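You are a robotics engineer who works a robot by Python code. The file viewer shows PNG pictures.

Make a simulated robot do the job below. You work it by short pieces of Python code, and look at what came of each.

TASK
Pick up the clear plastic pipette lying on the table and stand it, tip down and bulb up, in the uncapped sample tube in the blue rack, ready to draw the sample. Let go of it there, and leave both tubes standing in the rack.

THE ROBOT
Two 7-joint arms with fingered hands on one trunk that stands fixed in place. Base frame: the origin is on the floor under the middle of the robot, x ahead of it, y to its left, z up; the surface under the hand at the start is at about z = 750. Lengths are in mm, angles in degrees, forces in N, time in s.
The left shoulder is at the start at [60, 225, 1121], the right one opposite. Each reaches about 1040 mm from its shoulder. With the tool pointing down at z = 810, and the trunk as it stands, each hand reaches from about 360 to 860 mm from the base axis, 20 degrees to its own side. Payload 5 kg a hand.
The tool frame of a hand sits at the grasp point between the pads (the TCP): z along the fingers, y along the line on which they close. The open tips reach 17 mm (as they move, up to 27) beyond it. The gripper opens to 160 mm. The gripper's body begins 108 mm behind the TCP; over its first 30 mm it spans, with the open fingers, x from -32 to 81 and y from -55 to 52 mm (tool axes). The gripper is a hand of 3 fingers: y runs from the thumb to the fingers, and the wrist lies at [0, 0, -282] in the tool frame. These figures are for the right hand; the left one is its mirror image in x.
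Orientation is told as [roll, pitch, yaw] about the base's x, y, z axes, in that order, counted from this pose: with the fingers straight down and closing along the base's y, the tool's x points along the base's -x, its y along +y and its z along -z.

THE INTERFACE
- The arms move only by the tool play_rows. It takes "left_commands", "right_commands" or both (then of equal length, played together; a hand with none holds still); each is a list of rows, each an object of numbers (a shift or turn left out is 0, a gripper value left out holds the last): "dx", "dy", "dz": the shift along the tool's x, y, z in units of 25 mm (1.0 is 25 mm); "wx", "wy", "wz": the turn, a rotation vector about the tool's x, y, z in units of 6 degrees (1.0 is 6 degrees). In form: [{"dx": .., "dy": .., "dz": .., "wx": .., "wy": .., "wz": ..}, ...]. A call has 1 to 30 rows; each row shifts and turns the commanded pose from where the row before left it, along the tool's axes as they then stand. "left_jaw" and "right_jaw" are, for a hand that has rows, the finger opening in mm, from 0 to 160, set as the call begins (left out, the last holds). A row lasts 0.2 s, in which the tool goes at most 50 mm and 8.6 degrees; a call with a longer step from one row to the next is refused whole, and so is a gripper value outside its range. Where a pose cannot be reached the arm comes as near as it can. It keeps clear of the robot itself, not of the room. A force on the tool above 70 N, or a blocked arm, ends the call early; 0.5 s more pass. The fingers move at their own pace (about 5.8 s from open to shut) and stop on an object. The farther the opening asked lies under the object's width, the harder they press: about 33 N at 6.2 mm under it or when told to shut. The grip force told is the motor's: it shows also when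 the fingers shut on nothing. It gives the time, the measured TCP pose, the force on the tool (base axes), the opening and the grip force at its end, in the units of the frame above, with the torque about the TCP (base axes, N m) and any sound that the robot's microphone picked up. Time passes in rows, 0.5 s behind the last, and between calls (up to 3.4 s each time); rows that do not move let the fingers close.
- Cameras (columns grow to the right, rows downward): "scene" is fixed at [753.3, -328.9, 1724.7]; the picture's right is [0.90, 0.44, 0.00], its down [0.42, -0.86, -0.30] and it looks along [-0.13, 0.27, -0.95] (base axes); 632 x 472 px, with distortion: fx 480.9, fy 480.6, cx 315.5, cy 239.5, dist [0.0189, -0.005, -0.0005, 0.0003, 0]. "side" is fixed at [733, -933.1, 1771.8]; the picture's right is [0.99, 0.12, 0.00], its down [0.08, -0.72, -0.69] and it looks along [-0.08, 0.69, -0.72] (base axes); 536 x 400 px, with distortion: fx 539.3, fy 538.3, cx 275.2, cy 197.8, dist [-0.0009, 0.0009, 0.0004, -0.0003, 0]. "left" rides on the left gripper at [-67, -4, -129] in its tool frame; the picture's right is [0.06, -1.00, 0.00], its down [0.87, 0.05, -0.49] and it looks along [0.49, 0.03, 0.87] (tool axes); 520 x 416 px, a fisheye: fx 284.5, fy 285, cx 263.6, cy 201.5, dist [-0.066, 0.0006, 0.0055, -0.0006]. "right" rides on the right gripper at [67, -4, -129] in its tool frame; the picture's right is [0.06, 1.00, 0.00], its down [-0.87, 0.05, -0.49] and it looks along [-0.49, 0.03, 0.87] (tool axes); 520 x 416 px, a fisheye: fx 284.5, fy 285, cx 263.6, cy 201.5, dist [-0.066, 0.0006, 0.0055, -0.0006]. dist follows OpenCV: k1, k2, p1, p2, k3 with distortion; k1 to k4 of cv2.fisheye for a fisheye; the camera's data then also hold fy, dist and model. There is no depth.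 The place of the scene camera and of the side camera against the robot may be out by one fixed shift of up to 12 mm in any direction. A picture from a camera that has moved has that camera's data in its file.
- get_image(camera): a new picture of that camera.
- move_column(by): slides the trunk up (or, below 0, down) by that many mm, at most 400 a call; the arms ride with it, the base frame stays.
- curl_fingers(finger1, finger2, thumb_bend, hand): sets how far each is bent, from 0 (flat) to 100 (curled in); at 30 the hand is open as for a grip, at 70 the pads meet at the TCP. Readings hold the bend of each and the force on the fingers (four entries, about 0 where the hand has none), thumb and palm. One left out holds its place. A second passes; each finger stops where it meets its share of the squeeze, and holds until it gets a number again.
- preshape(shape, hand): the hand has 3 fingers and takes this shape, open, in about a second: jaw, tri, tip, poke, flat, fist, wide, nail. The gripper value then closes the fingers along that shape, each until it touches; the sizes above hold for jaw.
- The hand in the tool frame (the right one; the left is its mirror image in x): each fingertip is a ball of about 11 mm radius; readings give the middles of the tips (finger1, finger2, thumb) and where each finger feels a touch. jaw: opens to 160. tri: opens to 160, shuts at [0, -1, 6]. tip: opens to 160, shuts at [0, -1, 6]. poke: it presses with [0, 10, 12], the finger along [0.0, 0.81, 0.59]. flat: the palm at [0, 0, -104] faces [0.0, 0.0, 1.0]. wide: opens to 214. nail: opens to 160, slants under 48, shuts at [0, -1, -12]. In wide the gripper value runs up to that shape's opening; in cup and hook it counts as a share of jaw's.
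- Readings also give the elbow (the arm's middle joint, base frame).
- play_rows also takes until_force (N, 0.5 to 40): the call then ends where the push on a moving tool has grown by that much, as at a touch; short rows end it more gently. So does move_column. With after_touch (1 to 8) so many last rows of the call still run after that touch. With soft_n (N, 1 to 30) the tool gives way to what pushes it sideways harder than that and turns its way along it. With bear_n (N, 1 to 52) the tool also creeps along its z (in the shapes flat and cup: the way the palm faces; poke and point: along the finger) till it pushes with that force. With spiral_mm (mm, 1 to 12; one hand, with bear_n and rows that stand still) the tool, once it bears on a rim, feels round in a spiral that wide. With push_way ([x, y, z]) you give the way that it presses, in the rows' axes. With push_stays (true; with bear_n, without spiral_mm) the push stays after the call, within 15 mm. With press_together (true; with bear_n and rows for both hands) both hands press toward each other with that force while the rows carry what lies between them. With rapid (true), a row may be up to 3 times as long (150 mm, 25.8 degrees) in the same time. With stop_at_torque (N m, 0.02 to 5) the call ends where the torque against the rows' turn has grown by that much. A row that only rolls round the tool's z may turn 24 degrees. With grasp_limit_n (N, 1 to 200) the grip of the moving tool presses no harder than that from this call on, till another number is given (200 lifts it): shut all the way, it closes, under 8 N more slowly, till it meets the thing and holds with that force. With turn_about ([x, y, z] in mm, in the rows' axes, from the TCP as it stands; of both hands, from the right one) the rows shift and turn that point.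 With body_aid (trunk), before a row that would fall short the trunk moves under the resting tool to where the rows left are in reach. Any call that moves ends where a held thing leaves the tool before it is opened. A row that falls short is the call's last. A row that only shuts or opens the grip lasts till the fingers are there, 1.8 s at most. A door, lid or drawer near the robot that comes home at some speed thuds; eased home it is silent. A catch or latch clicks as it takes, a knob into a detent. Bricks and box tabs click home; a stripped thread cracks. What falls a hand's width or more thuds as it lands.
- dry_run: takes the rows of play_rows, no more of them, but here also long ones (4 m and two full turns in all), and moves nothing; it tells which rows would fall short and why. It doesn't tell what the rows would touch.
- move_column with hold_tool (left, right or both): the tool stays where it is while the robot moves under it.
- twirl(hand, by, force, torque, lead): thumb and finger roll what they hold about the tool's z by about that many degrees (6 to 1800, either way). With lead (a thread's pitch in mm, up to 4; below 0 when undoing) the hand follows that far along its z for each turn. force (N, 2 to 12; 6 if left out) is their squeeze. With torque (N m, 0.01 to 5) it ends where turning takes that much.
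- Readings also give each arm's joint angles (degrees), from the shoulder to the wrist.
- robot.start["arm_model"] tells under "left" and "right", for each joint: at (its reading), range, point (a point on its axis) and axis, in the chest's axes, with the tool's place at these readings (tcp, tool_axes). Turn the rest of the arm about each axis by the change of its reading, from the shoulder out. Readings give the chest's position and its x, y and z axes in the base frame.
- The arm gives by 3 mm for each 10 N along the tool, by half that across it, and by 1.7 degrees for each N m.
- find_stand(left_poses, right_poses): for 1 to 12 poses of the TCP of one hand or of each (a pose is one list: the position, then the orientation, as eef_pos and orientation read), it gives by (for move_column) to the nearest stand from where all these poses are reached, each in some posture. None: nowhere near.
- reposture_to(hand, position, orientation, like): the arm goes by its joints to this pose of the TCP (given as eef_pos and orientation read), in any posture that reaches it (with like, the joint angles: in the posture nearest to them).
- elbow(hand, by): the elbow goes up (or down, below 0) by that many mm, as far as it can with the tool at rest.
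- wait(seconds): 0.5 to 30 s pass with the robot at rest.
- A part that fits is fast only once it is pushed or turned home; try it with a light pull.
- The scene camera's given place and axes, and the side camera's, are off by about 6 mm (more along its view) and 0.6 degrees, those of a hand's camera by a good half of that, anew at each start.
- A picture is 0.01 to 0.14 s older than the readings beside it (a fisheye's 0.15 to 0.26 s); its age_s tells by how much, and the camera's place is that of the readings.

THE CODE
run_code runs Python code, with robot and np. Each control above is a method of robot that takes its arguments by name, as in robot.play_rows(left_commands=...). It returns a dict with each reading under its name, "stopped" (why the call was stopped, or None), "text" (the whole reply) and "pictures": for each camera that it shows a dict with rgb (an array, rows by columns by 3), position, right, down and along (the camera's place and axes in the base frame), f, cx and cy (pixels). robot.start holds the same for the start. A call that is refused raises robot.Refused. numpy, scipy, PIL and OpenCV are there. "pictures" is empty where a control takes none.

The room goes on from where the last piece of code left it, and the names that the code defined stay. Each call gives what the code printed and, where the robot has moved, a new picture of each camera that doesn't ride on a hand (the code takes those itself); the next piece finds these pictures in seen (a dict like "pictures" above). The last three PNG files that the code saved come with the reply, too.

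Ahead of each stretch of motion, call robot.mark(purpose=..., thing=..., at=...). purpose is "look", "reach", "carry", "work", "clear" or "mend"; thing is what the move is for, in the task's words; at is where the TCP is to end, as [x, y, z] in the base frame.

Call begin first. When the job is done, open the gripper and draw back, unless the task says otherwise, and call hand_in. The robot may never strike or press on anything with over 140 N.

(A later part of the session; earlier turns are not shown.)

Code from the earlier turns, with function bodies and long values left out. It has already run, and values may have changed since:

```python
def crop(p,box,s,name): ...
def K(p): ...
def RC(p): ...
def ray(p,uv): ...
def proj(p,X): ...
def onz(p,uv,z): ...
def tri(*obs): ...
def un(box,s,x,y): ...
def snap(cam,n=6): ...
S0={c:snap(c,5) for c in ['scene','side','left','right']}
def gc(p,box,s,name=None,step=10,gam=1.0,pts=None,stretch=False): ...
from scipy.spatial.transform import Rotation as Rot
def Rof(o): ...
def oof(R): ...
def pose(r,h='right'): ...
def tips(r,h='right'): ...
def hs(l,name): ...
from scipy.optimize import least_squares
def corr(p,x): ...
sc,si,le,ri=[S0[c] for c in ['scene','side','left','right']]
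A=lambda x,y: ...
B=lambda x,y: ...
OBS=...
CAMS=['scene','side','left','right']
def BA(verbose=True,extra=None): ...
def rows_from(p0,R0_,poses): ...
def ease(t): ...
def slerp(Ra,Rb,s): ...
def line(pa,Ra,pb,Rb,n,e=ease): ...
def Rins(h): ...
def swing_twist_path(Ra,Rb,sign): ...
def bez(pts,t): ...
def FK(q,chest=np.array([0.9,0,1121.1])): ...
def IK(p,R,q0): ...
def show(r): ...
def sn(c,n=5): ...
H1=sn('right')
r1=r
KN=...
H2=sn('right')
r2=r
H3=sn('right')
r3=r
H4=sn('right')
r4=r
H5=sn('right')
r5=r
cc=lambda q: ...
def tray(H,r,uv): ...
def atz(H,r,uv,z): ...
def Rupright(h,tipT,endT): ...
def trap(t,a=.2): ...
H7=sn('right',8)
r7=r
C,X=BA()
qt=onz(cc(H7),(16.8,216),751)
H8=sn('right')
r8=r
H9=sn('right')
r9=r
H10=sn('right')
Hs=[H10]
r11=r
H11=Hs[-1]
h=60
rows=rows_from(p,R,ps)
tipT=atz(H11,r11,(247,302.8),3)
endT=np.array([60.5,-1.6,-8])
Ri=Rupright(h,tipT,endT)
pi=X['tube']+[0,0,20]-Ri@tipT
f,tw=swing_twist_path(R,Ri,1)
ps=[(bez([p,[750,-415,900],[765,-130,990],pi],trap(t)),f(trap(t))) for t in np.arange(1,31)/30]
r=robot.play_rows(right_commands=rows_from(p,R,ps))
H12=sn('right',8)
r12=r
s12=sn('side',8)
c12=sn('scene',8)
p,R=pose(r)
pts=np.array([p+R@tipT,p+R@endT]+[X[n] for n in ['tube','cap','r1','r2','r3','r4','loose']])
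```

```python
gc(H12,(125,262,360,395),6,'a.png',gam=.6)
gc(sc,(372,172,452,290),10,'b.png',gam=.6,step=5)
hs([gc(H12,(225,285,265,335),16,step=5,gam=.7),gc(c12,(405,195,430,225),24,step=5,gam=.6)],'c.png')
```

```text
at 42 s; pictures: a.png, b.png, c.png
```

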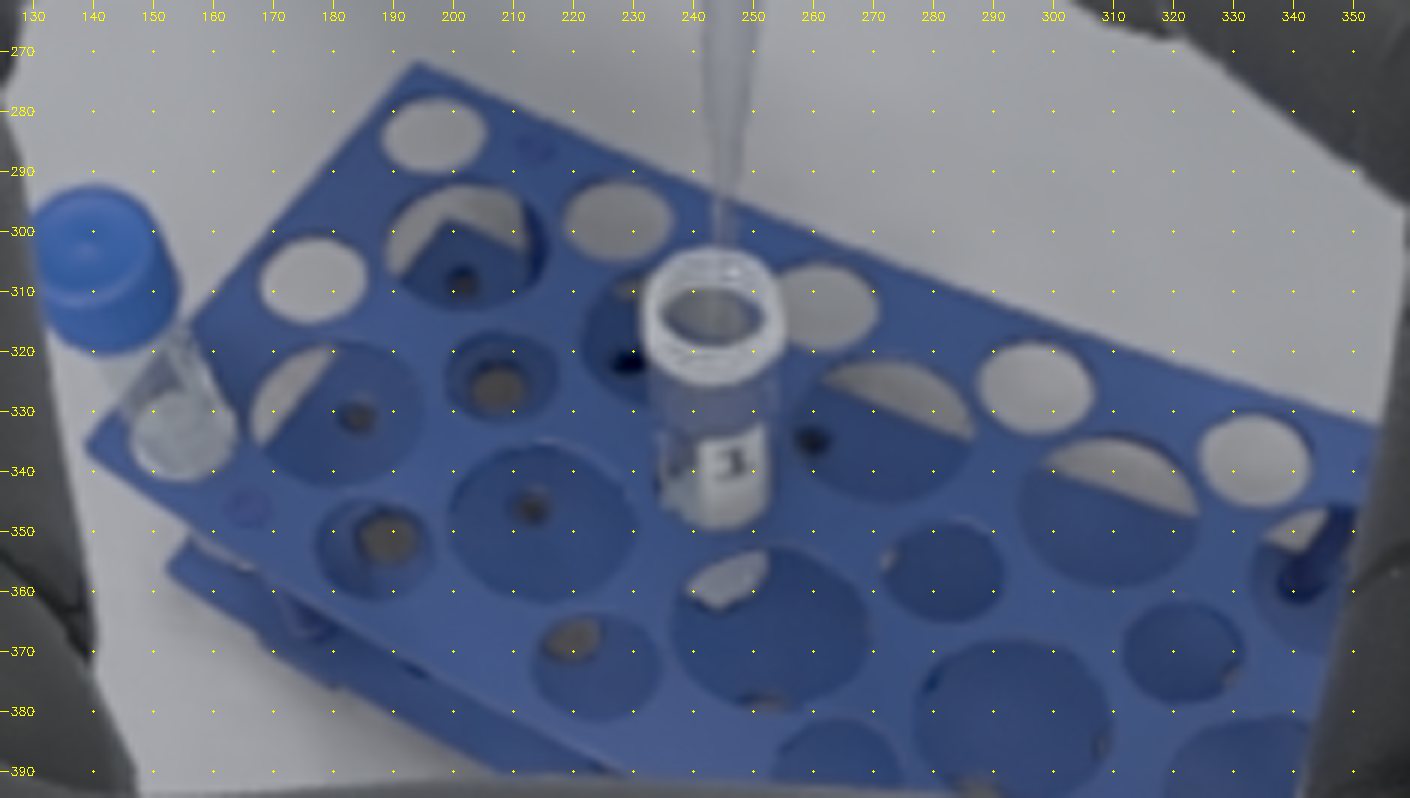

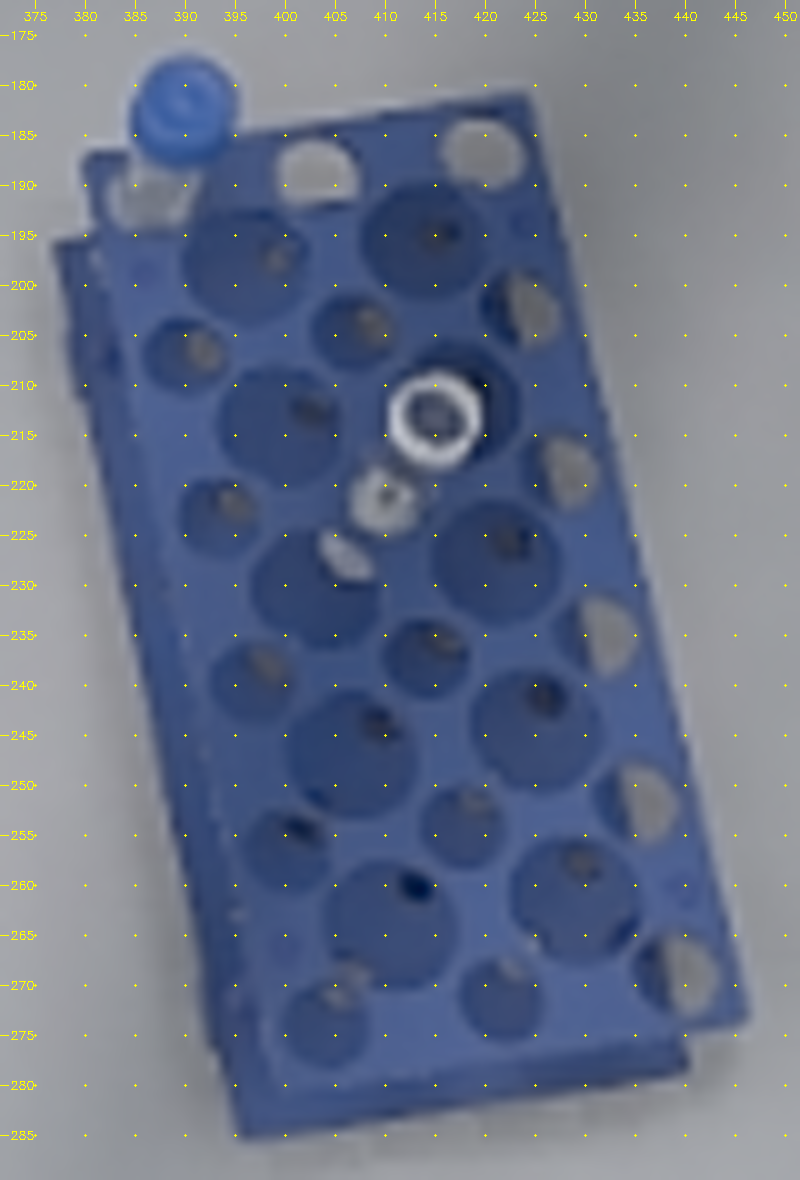

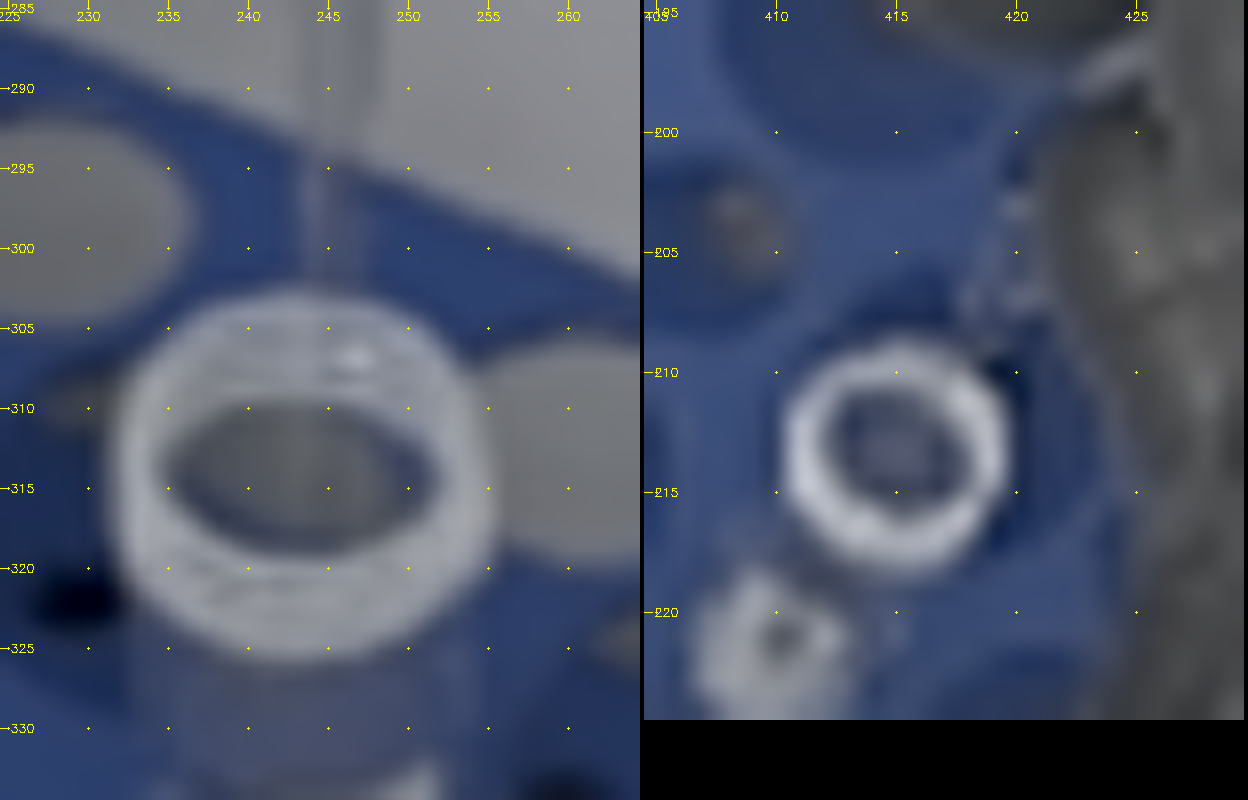

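```python
HI=[(ri,robot.start),(H1,r1),(H2,r2),(H3,r3),(H4,r4),(H5,r5),(H7,r7),(H8,r8),(H9,r9),(H11,r11),(H12,r12)]
mp=np.array([pose(r_)[1].T@(H_['position']-pose(r_)[0]) for H_,r_ in HI]); print(mp)
mR=Rot.from_matrix([pose(r_)[1].T@RC(H_) for H_,r_ in HI]).mean().as_matrix(); print(mR)
NOM=dict(H12); NOM['position']=np.array([67,-4.2,-129.3]); NOM['right'],NOM['down'],NOM['along']=mR.T
OBS['tube']+= [(H12,(243.3,314.3),.5)]
OBS['cap']+=[(H12,(139.5,302),1)]
OBS['r1']+=[(H12,(137.8,335.6),.7)];OBS['r2']+=[(H12,(193.7,271.2),.7)];OBS['b1']+=[(H12,(151.6,356.2),.8)]
OBS['qend']+=[(H8,(259,63),1.5)]
OBS['qtip']=[(H7,(16.8,216),.7),(H8,(245.5,300),.7)]
OBS['pend']+=[(H2,(255.8,144),1)]; OBS['ptip']+=[(H2,(246.5,333.5),.7)]
holes={(0,2):[(196.8,284),(419.8,186.9),(347.3,166.5),(442.3,83.8)],(1,2):[(227.5,298.2),(423.5,202.5),None,(433.5,95.7)],(2,2):[(261.3,312.5),(427.4,218.7),(362.8,183.3),(422.8,110)],(3,2):[(297,326),(431.2,235),(371,192.2),(411.7,124.4)],(4,2):[(333.6,338.3),(435.3,251.8),(379.3,201.2),(399.6,140)],
(0,1):[(176.7,308.2),(403.2,188.9),(335.8,171),(439,69.3)],(1,1):[(208,324.4),(406.7,204.5),None,(429.6,81.7)],(3,1):[(281.7,356.7),(414.2,237.2),None,(407.2,110.8)],(4,1):[(321.7,370.2),(417.8,254.2),None,(394.3,127.2)],(1,0):[(186.8,353.2),(390,207),None,None],(2,0):[(223.8,372.5),(393.4,223.2),None,None]}
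for k,v in holes.items(): OBS['h%d%d'%k]=[(q,uv,.5) for q,uv in zip((H12,sc),v[:2])]
# in-hand points: name -> (tool-frame hand pixel, [(fixed picture, pixel)], hand picture)
INH={'tipT':((245.3,302.8),[],H12),'endT':((255,63.5),[(sc,(438.7,177.8),1.),(si,(361.7,121.3),.8)],H12)}
def BA2():
    names=list(OBS); X0=np.array([tri(*[(cc(p),uv) for p,uv,s in OBS[n]])[0] for n in names])
    used=[(H_,r_) for H_,r_ in HI if any(p is H_ for n in names for p,_,_ in OBS[n])]; nh=len(used)
    def unpack(x):
        C={c:x[6*i:6*i+6] for i,c in enumerate(CAMS)}; E=x[24:24+6*nh].reshape(-1,6); I=x[24+6*nh:30+6*nh].reshape(2,3); Xs=dict(zip(names,x[30+6*nh:].reshape(-1,3)))
        Mt=corr(NOM,C['right']); cams={}; tools={}
        for (H_,r_),e in zip(used,E):
            p,R=pose(r_); p=p+e[:3]; R=R@Rot.from_rotvec(np.radians(e[3:])).as_matrix(); tools[id(H_)]=(p,R)
            q=dict(H_); q['position']=p+R@Mt['position']; q['right'],q['down'],q['along']=(R@RC(Mt)).T; cams[id(H_)]=q
        fx={c:corr(S0[c],C[c]) for c in CAMS[:3]}
        return C,E,I,Xs,Mt,(lambda p: cams[id(p)] if p['cam']=='right' else fx[p['cam']]),tools
    def res(x):
        C,E,I,Xs,Mt,cp,tools=unpack(x); r=[]
        for n in names:
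            for p,uv,s in OBS[n]: r+=list((proj(cp(p),Xs[n])[0]-uv)/s)
        for Xi,p,uv,s in KN:
            if p['cam']=='right':
                a,b=pose([r_ for H_,r_ in HI if H_ is p][0]); r+=list((proj(Mt,b.T@(Xi-a))[0]-uv)/s)
            else: r+=list((proj(cp(p),Xi)[0]-uv)/s)
        for Ii,(uv,ob,H_) in zip(I,INH.values()):
            r+=list((proj(Mt,Ii)[0]-uv)/.7); a,b=tools[id(H_)]
            for p,w,s in ob: r+=list((proj(cp(p),a+b@Ii)[0]-w)/s)
        L=np.linalg.norm(Xs['pend']-Xs['ptip']); r+=[(np.linalg.norm(Xs['qend']-Xs['qtip'])-L)/.5,(np.linalg.norm(I[0]-I[1])-L)/.5]
        r+=[(I[1][2]+(I[0][2]-I[1][2])*I[1][0]/(I[1][0]-I[0][0])+3.7)/1.]
        top=np.array([Xs[n][2] for n in names if n[0] in 'hr']); r+=list((top-top.mean())/.5)
        r+=[(Xs['pend'][2]-756.7)/1,(Xs['qend'][2]-756.7)/1,(Xs['ptip'][2]-751.3)/1,(Xs['qtip'][2]-751.3)/1]
        r+=list((E/[.7,.7,.7,.25,.25,.25]).ravel())
        for c in CAMS: r+=list(C[c]/(np.array([8,8,12,.6,.6,.6]) if c in('scene','side') else np.array([3,3,6,.35,.35,.35])))
        return np.array(r)
    s=least_squares(res,np.r_[np.concatenate([C[c] for c in CAMS]),np.zeros(6*nh),tipT,endT,X0.ravel()],max_nfev=15)
    print(s.cost,len(s.fun)-len(s.x),np.abs(s.fun).max()); return unpack(s.x)
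C2,E,I,X2,Mt,cp,tools=BA2()
print(C2,E,I,sep='\n')
for n in X2: print(n,X2[n])
a,b=tools[id(H12)]; print('tip',a+b@I[0],'end',a+b@I[1],'hole',(X2['h11']+X2['h31'])/2)
for uv in [(234.5,314.3),(252.3,314.3),(231.2,314),(255.5,315)]: print(onz(cp(H12),uv,X2['tube'][2]))
```

```text
[[  66.3    -4.   -130.8 ]
 [  66.72   -4.71 -130.97]
 [  66.54   -4.44 -128.62]
 [  67.17   -4.27 -129.43]
 [  67.03   -4.12 -129.44]
 [  66.86   -4.67 -129.94]
 [  65.8    -2.57 -130.32]
 [  67.68   -5.41 -128.83]
 [  65.36   -5.22 -129.63]
 [  67.98   -3.27 -128.63]
 [  67.21   -4.72 -127.81]]
[[ 0.06 -0.87 -0.49]
 [ 1.    0.06  0.03]
 [ 0.   -0.49  0.87]]
28.24631734090245 157 1.7229459592321443
{'scene': array([ -0.33,  -2.85, -18.56,  -0.25,   0.54,   0.06]), 'side': array([-8.95, -3.14, -7.13,  0.34, -0.49,  0.16]), 'left': array([-1.43, -1.82, -3.15, -0.23,  0.06,  0.21]), 'right': array([ 3.97,  1.01,  6.82, -0.13,  0.37,  0.16])}
[[ 0.13  0.06  0.07 -0.16  0.04  0.08]
 [-0.32  0.41  0.16 -0.03 -0.02  0.01]
 [ 0.35 -0.32 -0.31 -0.    0.12  0.04]
 [ 0.16  0.05  0.22 -0.04  0.08  0.08]
 [-0.23  0.43 -0.24 -0.    0.04  0.  ]
 [-0.17 -0.59 -0.24  0.03 -0.29 -0.26]]
[[-86.    -1.99   0.13]
 [ 60.05  -2.55  -5.3 ]]
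tube [793.06  54.07 849.06]
cap [722.05  92.13 853.8 ]
r1 [705.28  95.92 802.57]
r2 [784.43 151.43 802.82]
r3 [901.39 -17.54 802.85]
r4 [822.85 -72.28 802.85]
b4 [822.58 -72.31 754.74]
b3 [901.55 -17.78 756.07]
loose [931.47 260.31 755.67]
pend [ 700.2  -372.53  756.41]
pneck [ 733.1  -343.72  752.72]
ptip [ 809.89 -275.98  751.51]
estop [170.79 134.63 262.26]
led [ 171.   -134.56  262.58]
b1 [705.57  95.12 754.85]
qend [ 760.77 -371.24  756.65]
qneck [ 763.25 -413.46  753.84]
qtip [ 767.71 -517.26  751.59]
h02 [781.   133.65 802.77]
h12 [801.76 104.17 802.77]
h22 [822.57  74.54 802.76]
h32 [843.18  45.11 802.76]
h42 [863.96  15.45 802.73]
h01 [751.56 113.08 802.74]
h11 [772.24  84.08 802.77]
h31 [813.8   24.82 802.77]
h41 [834.87  -5.15 802.81]
h10 [742.76  63.28 802.76]
h20 [763.67  33.59 802.77]
tip [792.58  50.22 869.57] end [ 797.02   55.49 1015.57] hole [793.02  54.45 802.77]
[787.21  56.99 849.06]
[798.94  51.1  849.06]
[785.13  58.3  849.06]
[800.72  49.45 849.06]
at 42 s; pictures: none, as the robot has not moved
```

```python
tipT=np.array([-86.5,-2,1.0]); endT=np.array([60,-2.55,-6.3])
a,b=tools[id(H12)]; p,R=pose(r12)
rim=X2['tube']+[0,0,3.2]; Ri=Rupright(h,tipT,endT)
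t0=a+b@tipT; t1=rim+[0,0,-4]; print(t0,t1,np.degrees(Rot.from_matrix(b.T@Ri).as_rotvec()))
ps=[]
for t in np.arange(1,10)/9:
    s=ease(min(1,t/.55)); Q=slerp(b,Ri,s); tp=np.r_[t0[:2]+(t1-t0)[:2]*s,t0[2]+(t1-t0)[2]*ease(t)]; ps.append((tp-Q@tipT,Q))
robot.mark(purpose='carry',thing='clear plastic pipette',at=ps[-1][0].tolist())
r=robot.play_rows(right_commands=rows_from(a,b,ps),until_force=2.5); show(r); print(ps[-1][0])
robot.get_image(camera='right');robot.get_image(camera='right')
H13=sn('right',8); r13=r; c13=sn('scene',8); s13=sn('side',8)
gc(H13,(170,55,330,365),3,'a.png',gam=.7)
hs([gc(H13,(222,270,268,330),14,step=5,gam=.8,stretch=True),gc(c13,(405,195,430,225),24,step=5,gam=.6)],'c.png')
```

```text
[792.98  50.94 869.01] [793.06  54.07 848.26] [ 0.04  1.94 -0.48]
stopped None
  time_s 43.8
  right_eef_pos [796.0, 57.4, 934.8]
  right_orientation [-4.8, 87.3, -124.9]
  right_force [-0.1, -0.1, -0.6]
  right_torque [-0.02, 0.02, -0.03]
  right_width 0.1
  right_gripper_force 5.1
  right_shape nail
  right_bend [75.0, 75.0, 85.0]
  right_finger forces [2.4, 2.6, 0.0, 0.1, 5.0, 0.0]
  right_fingertips [[15.2, 8.4, -12.2], [-15.4, 9.6, -11.9], [0.3, -13.0, -12.0]]
  right_touch [[19.2, 1.4, -2.8], [-18.3, 0.7, -2.0], [-1.5, -4.1, -5.1]]
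  right_joint angles [30.2, 80.2, 46.8, 82.1, 61.4, 29.2, -75.3]
  right_elbow [420.4, -405.4, 1097.5]
  right joints allow a turn about the tool's z of [260.0, -190.0]
  trunk travel left (down, up) [-509.0, 81.0]
  chest position [0.2, -0.0, 1120.0]
[796.73  55.78 934.69]
at 44 s; pictures: scene, side, a.png, c.png
```

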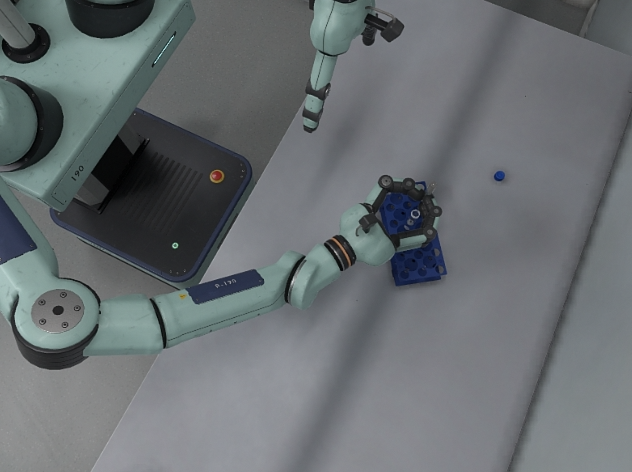

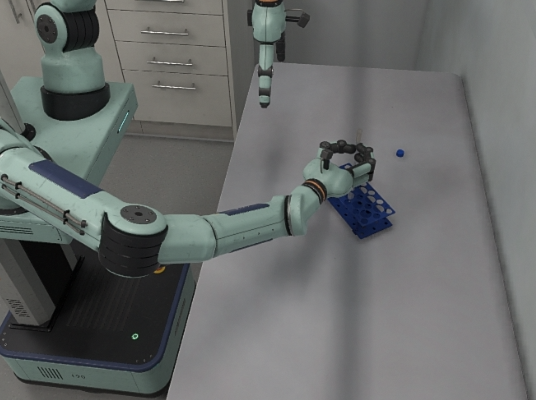

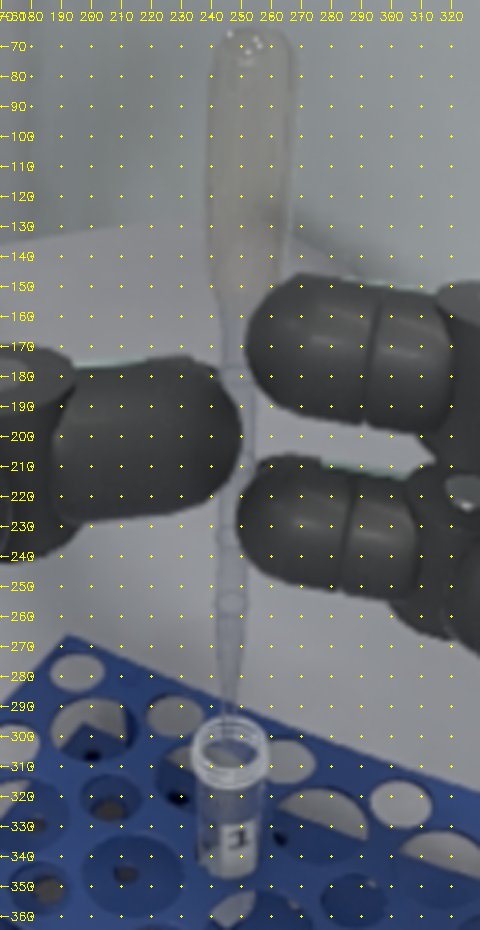

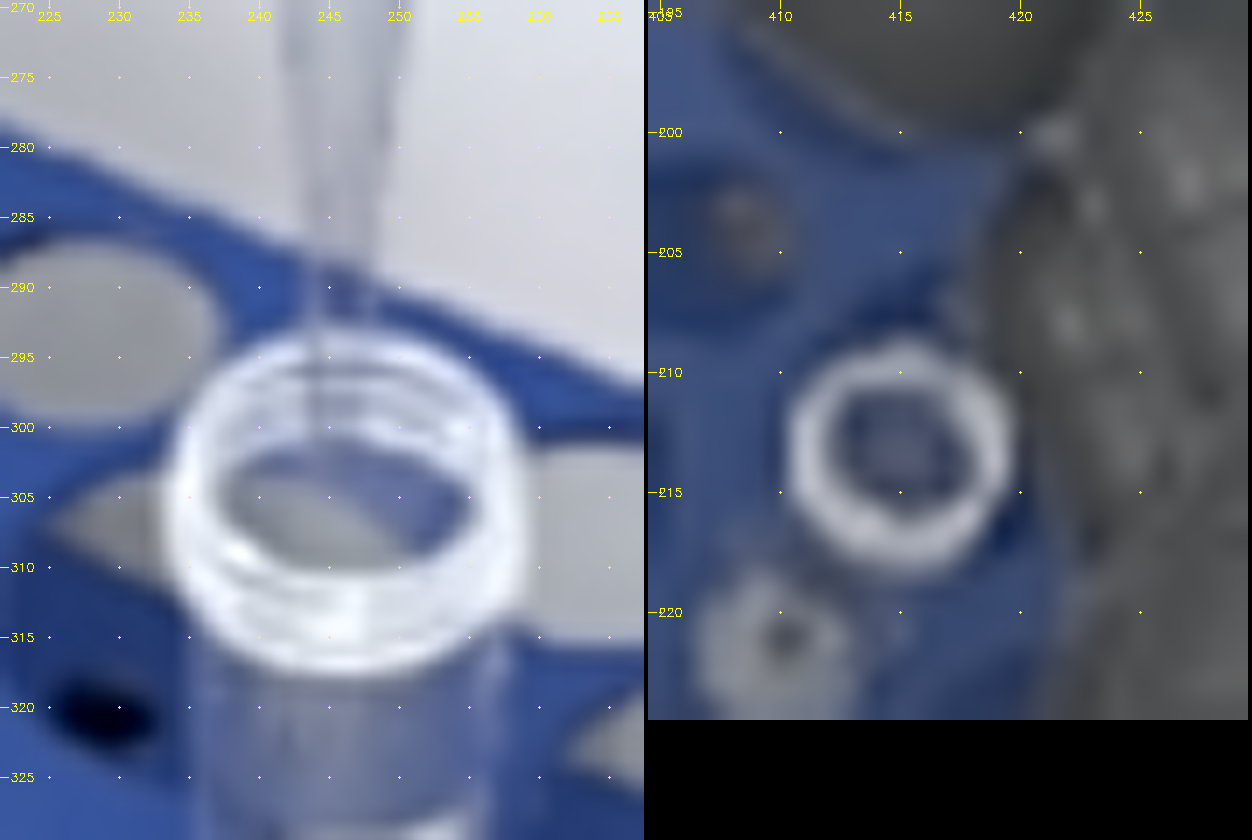

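```python
p,R=pose(r13); d=Rins(h)@[0,0.4,-1.5]
ps=[(p+d*min(1,t*3)+np.array([0,0,-52])*trap(t),R) for t in np.arange(1,15)/14]
robot.mark(purpose='carry',thing='clear plastic pipette',at=ps[-1][0].tolist())
r=robot.play_rows(right_commands=rows_from(p,R,ps),until_force=2.5); show(r); print(ps[-1][0])
robot.get_image(camera='right');robot.get_image(camera='right')
H14=sn('right',8); r14=r; c14=sn('scene',8); s14=sn('side',8)
gc(H14,(100,55,380,365),3,'a.png',gam=.7,step=50)
gc(H14,(205,225,290,345),9,'c.png',step=10,gam=.8,stretch=True)
```

```text
stopped None
  time_s 47.0
  right_eef_pos [796.1, 56.8, 882.9]
  right_orientation [-4.7, 87.3, -124.8]
  right_force [-0.2, -0.2, 0.0]
  right_torque [-0.01, 0.01, -0.01]
  right_width 0.1
  right_gripper_force 4.8
  right_shape nail
  right_bend [75.0, 75.0, 85.0]
  right_finger forces [2.4, 2.5, 0.0, 0.0, 5.2, 0.1]
  right_fingertips [[15.2, 8.4, -12.2], [-15.4, 9.6, -11.9], [0.3, -13.0, -12.0]]
  right_touch [[20.3, 0.9, -2.8], [-19.0, 0.8, -3.3], [-0.4, -4.2, -5.1]]
  right_joint angles [30.3, 85.2, 44.6, 77.8, 57.8, 32.6, -76.8]
  right_elbow [420.4, -396.8, 1064.6]
  right joints allow a turn about the tool's z of [260.0, -190.0]
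  trunk travel left (down, up) [-509.0, 81.0]
  chest position [0.2, 0.1, 1120.0]
[795.6  55.9 882.8]
at 47 s; pictures: scene, side, a.png, c.png
```

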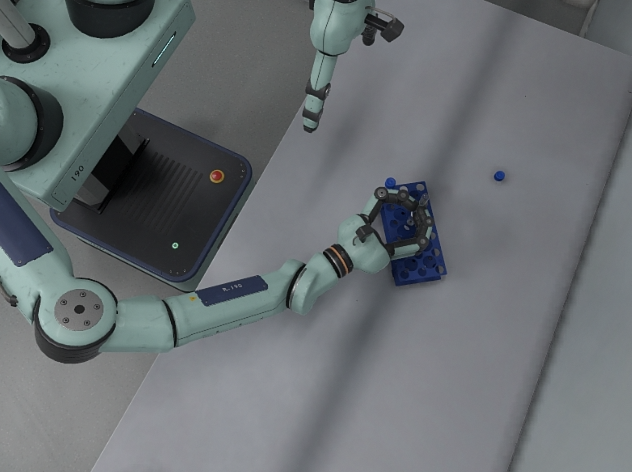

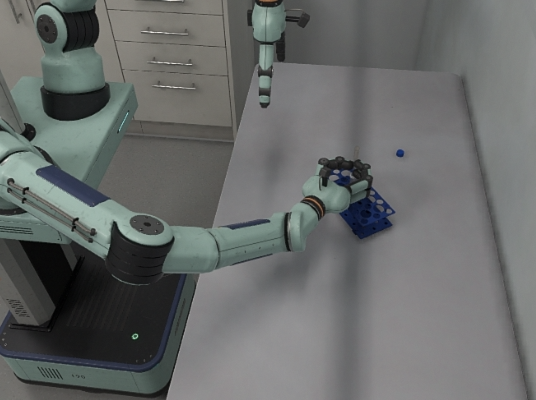

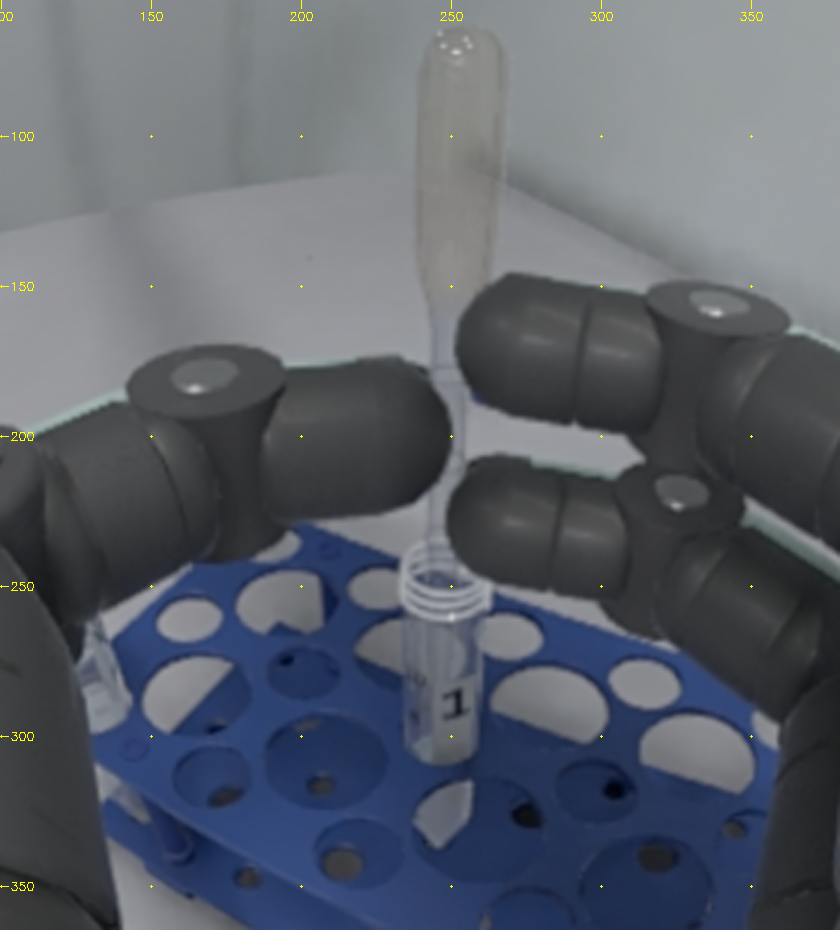

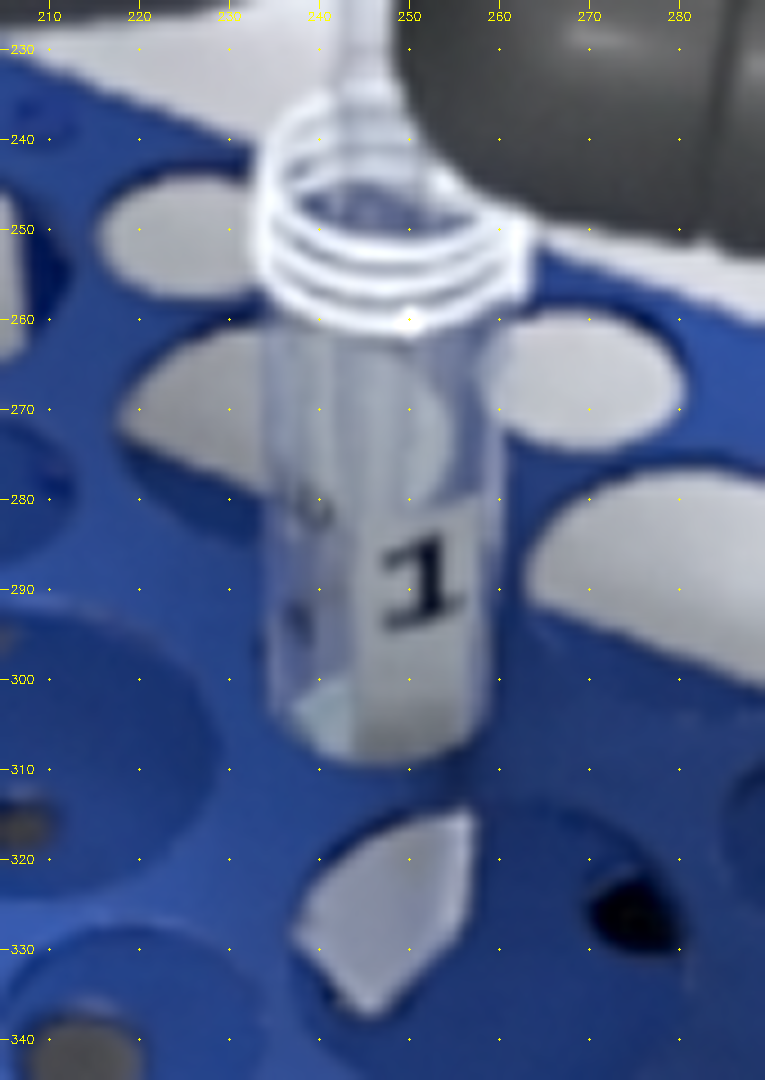

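```python
p,R=pose(r14)
robot.mark(purpose='clear',thing='clear plastic pipette',at=p.tolist())
r=robot.play_rows(right_commands=[{}]*3,right_jaw=32); show(r)
robot.get_image(camera='right');robot.get_image(camera='right')
H15=sn('right',8); r15=r
gc(H15,(100,55,380,365),3,'a.png',gam=.7,step=50)
gc(H15,(205,150,290,345),6,'c.png',step=10,gam=.8,stretch=True)
```

```text
stopped None
  time_s 49.2
  right_eef_pos [796.0, 57.0, 883.0]
  right_orientation [-4.8, 87.3, -124.9]
  right_force [1.0, 0.6, -0.1]
  right_mean force [-0.2, -0.2, -0.02]
  right_torque [-0.01, 0.0, 0.03]
  right_width 31.5
  right_gripper_force 0.0
  right_shape nail
  right_bend [67.0, 67.0, 52.0]
  right_finger forces [0.0, 0.0, 0.0, 0.0, 0.0, 0.0]
  right_fingertips [[14.4, 26.1, -12.3], [-15.1, 26.7, -11.6], [-0.1, -28.3, -13.2]]
  right_joint angles [30.3, 85.2, 44.6, 77.8, 57.8, 32.6, -76.8]
  right_elbow [420.4, -396.8, 1064.6]
  right joints allow a turn about the tool's z of [260.0, -190.0]
  trunk travel left (down, up) [-509.0, 81.0]
  chest position [0.1, 0.1, 1120.0]
at 49 s; pictures: scene, side, a.png, c.png
```

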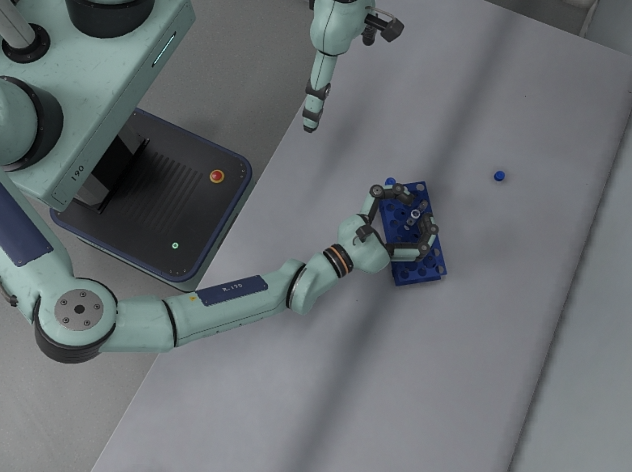

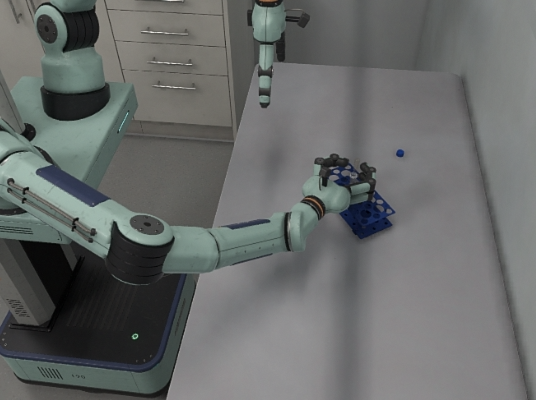

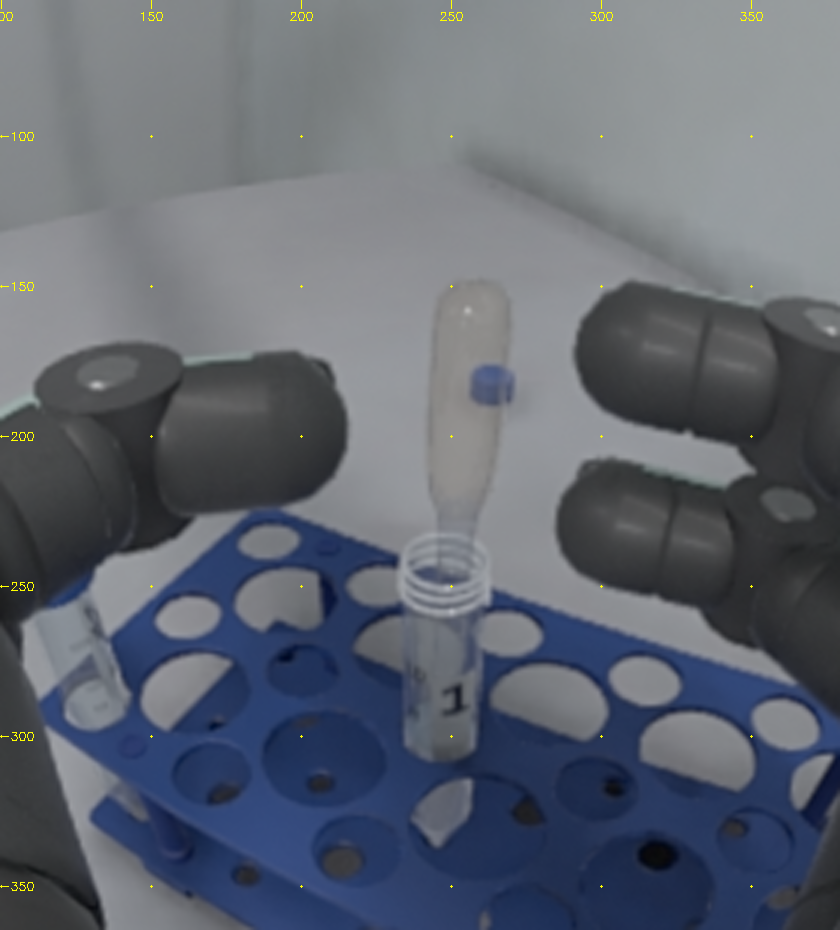

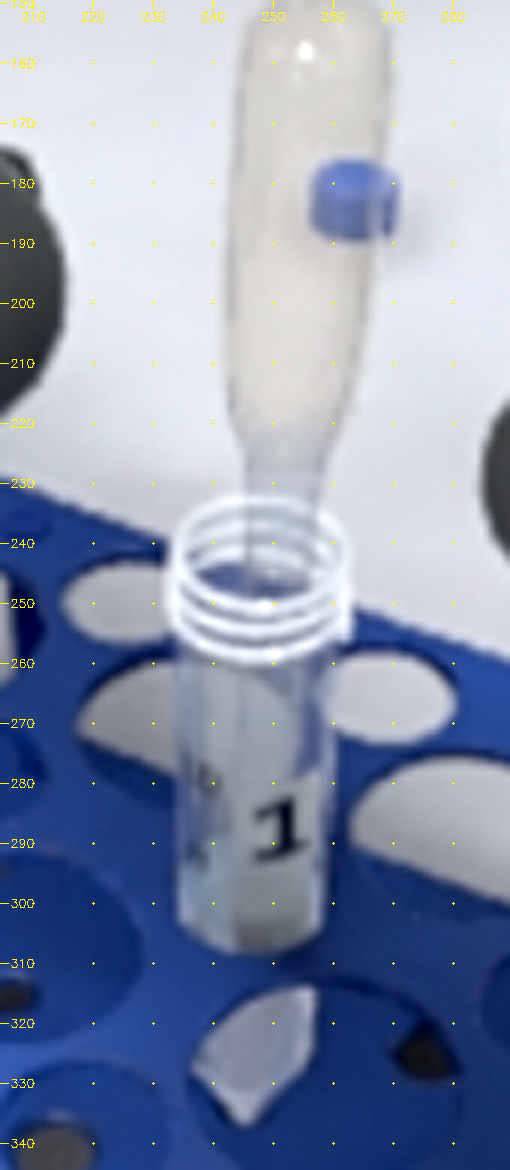

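```python
p,R=pose(r15); zb=Rins(h)[:,2]; pe=p-140*zb+[0,0,80]
ps=[(bez([p,p-70*zb+[0,0,20],pe],ease(t)),R) for t in np.arange(1,12)/11]
rows=rows_from(p,R,ps); d=robot.dry_run(right_commands=rows)['text']; print(d); assert d.startswith('every')
robot.mark(purpose='clear',thing='clear plastic pipette',at=pe.tolist())
r=robot.play_rows(right_commands=rows,right_jaw=80); show(r)
robot.get_image(camera='right');robot.get_image(camera='right')
H16=sn('right',8); s16=sn('side',8); c16=sn('scene',8)
gc(H16,(160,140,360,300),5,'a.png',gam=.7,step=50)
hs([gc(s16,(310,145,410,245),7,gam=.7,step=50),gc(c16,(370,170,455,292),6,gam=.7,step=50,pts=proj(cp(c16),np.array([X2[n] for n in ['r1','r2','r3','r4','cap']])))],'c.png')
```

```text
every row is in reach
right fingertips at the last pose, as now bent (base frame): [[743.0, -88.0, 978.0], [743.0, -90.0, 948.0], [695.0, -63.0, 964.0]]
stopped None
  time_s 51.8
  right_eef_pos [725.4, -64.6, 963.3]
  right_orientation [-5.5, 87.4, -125.4]
  right_force [0.1, -0.1, 0.4]
  right_torque [0.04, -0.04, 0.02]
  right_width 80.3
  right_gripper_force 0.1
  right_shape nail
  right_bend [50.0, 50.0, 49.0]
  right_finger forces [0.0, 0.0, 0.0, 0.0, 0.0, 0.0]
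  right_fingertips [[15.2, 49.7, 6.4], [-14.9, 50.7, 5.8], [0.1, -51.0, 6.1]]
  right_joint angles [45.9, 68.1, 46.9, 99.1, 57.3, 34.7, -75.7]
  right_elbow [347.4, -505.0, 1147.6]
  right joints allow a turn about the tool's z of [260.0, -200.0]
  trunk travel left (down, up) [-509.0, 81.0]
  chest position [0.1, -0.0, 1120.0]
at 52 s; pictures: scene, side, a.png, c.png
```

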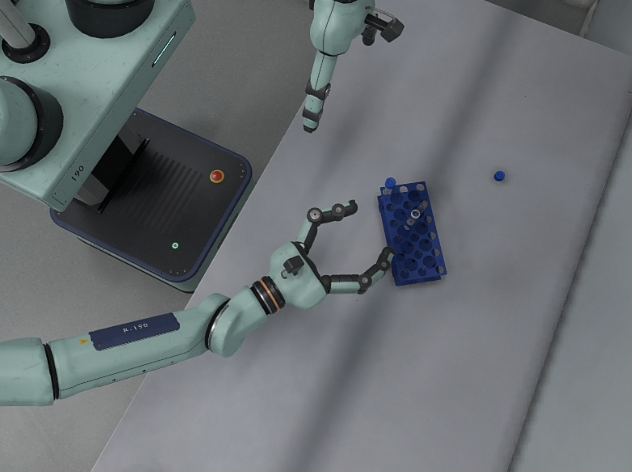

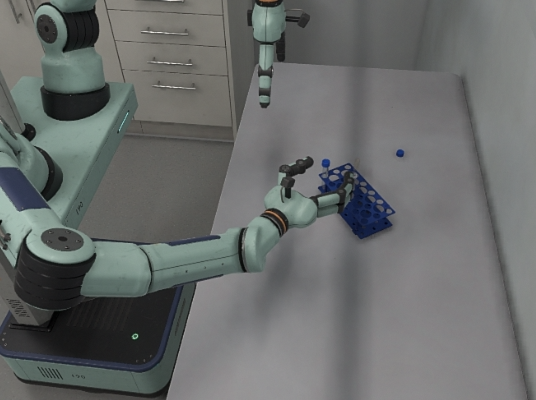

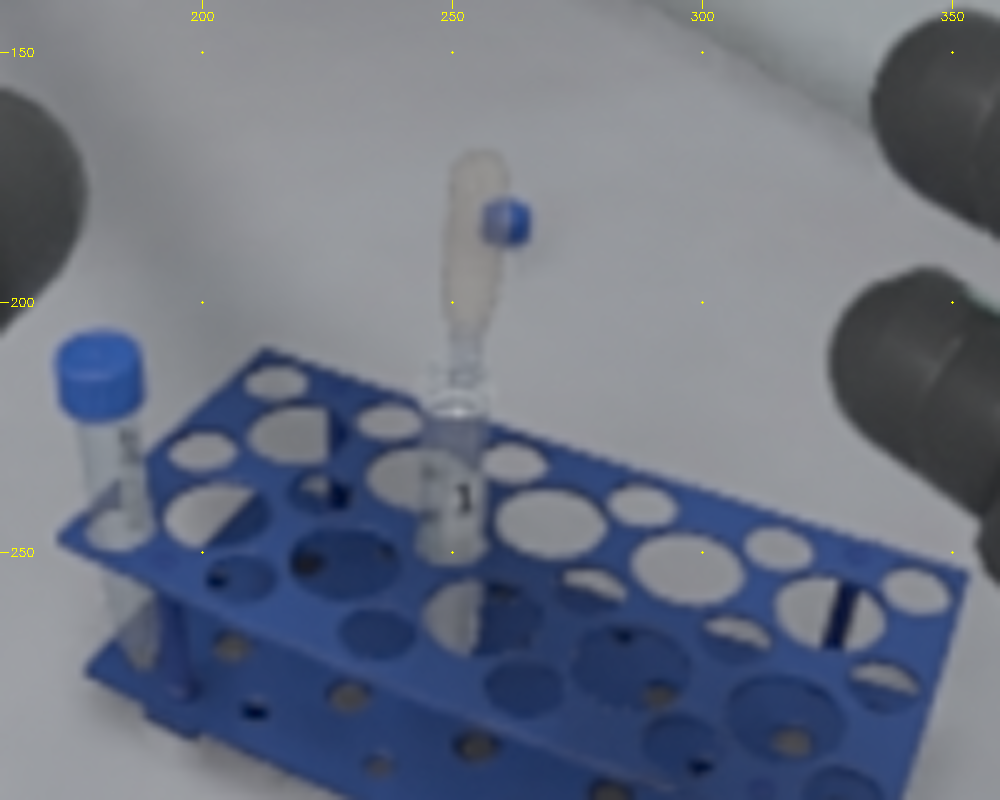

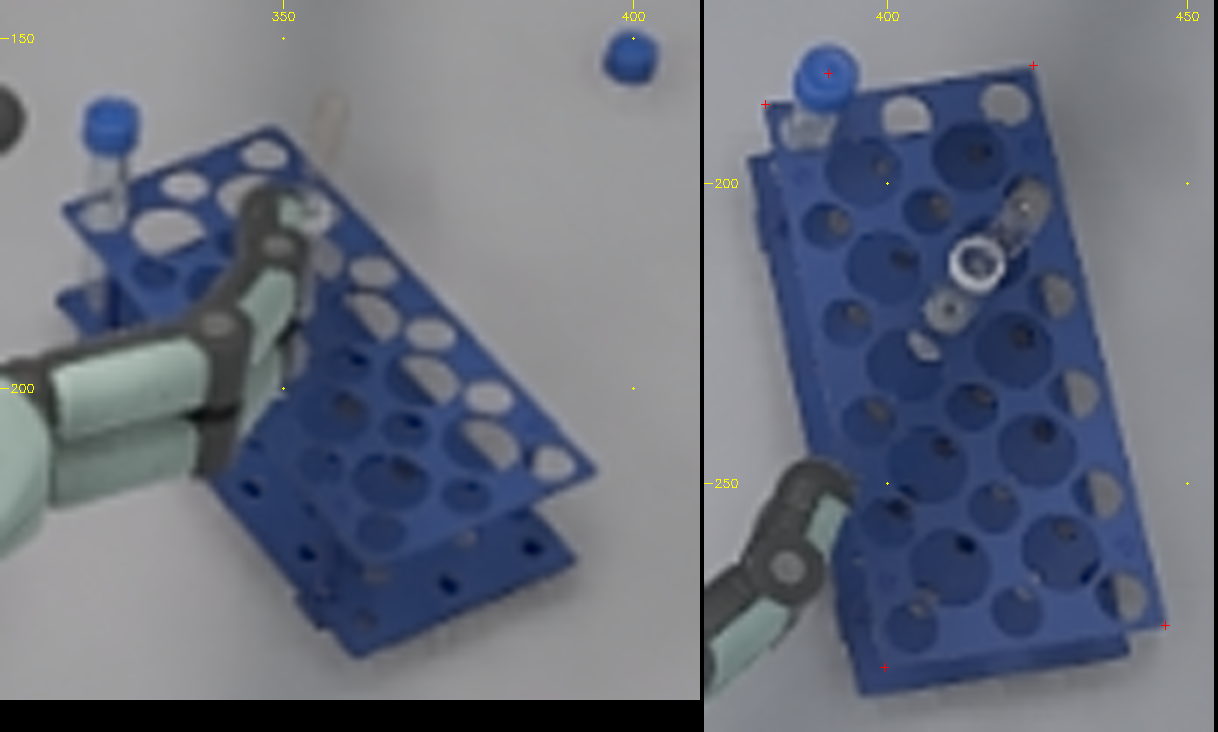

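Request:
hand_in()

```text
Handed in.
```

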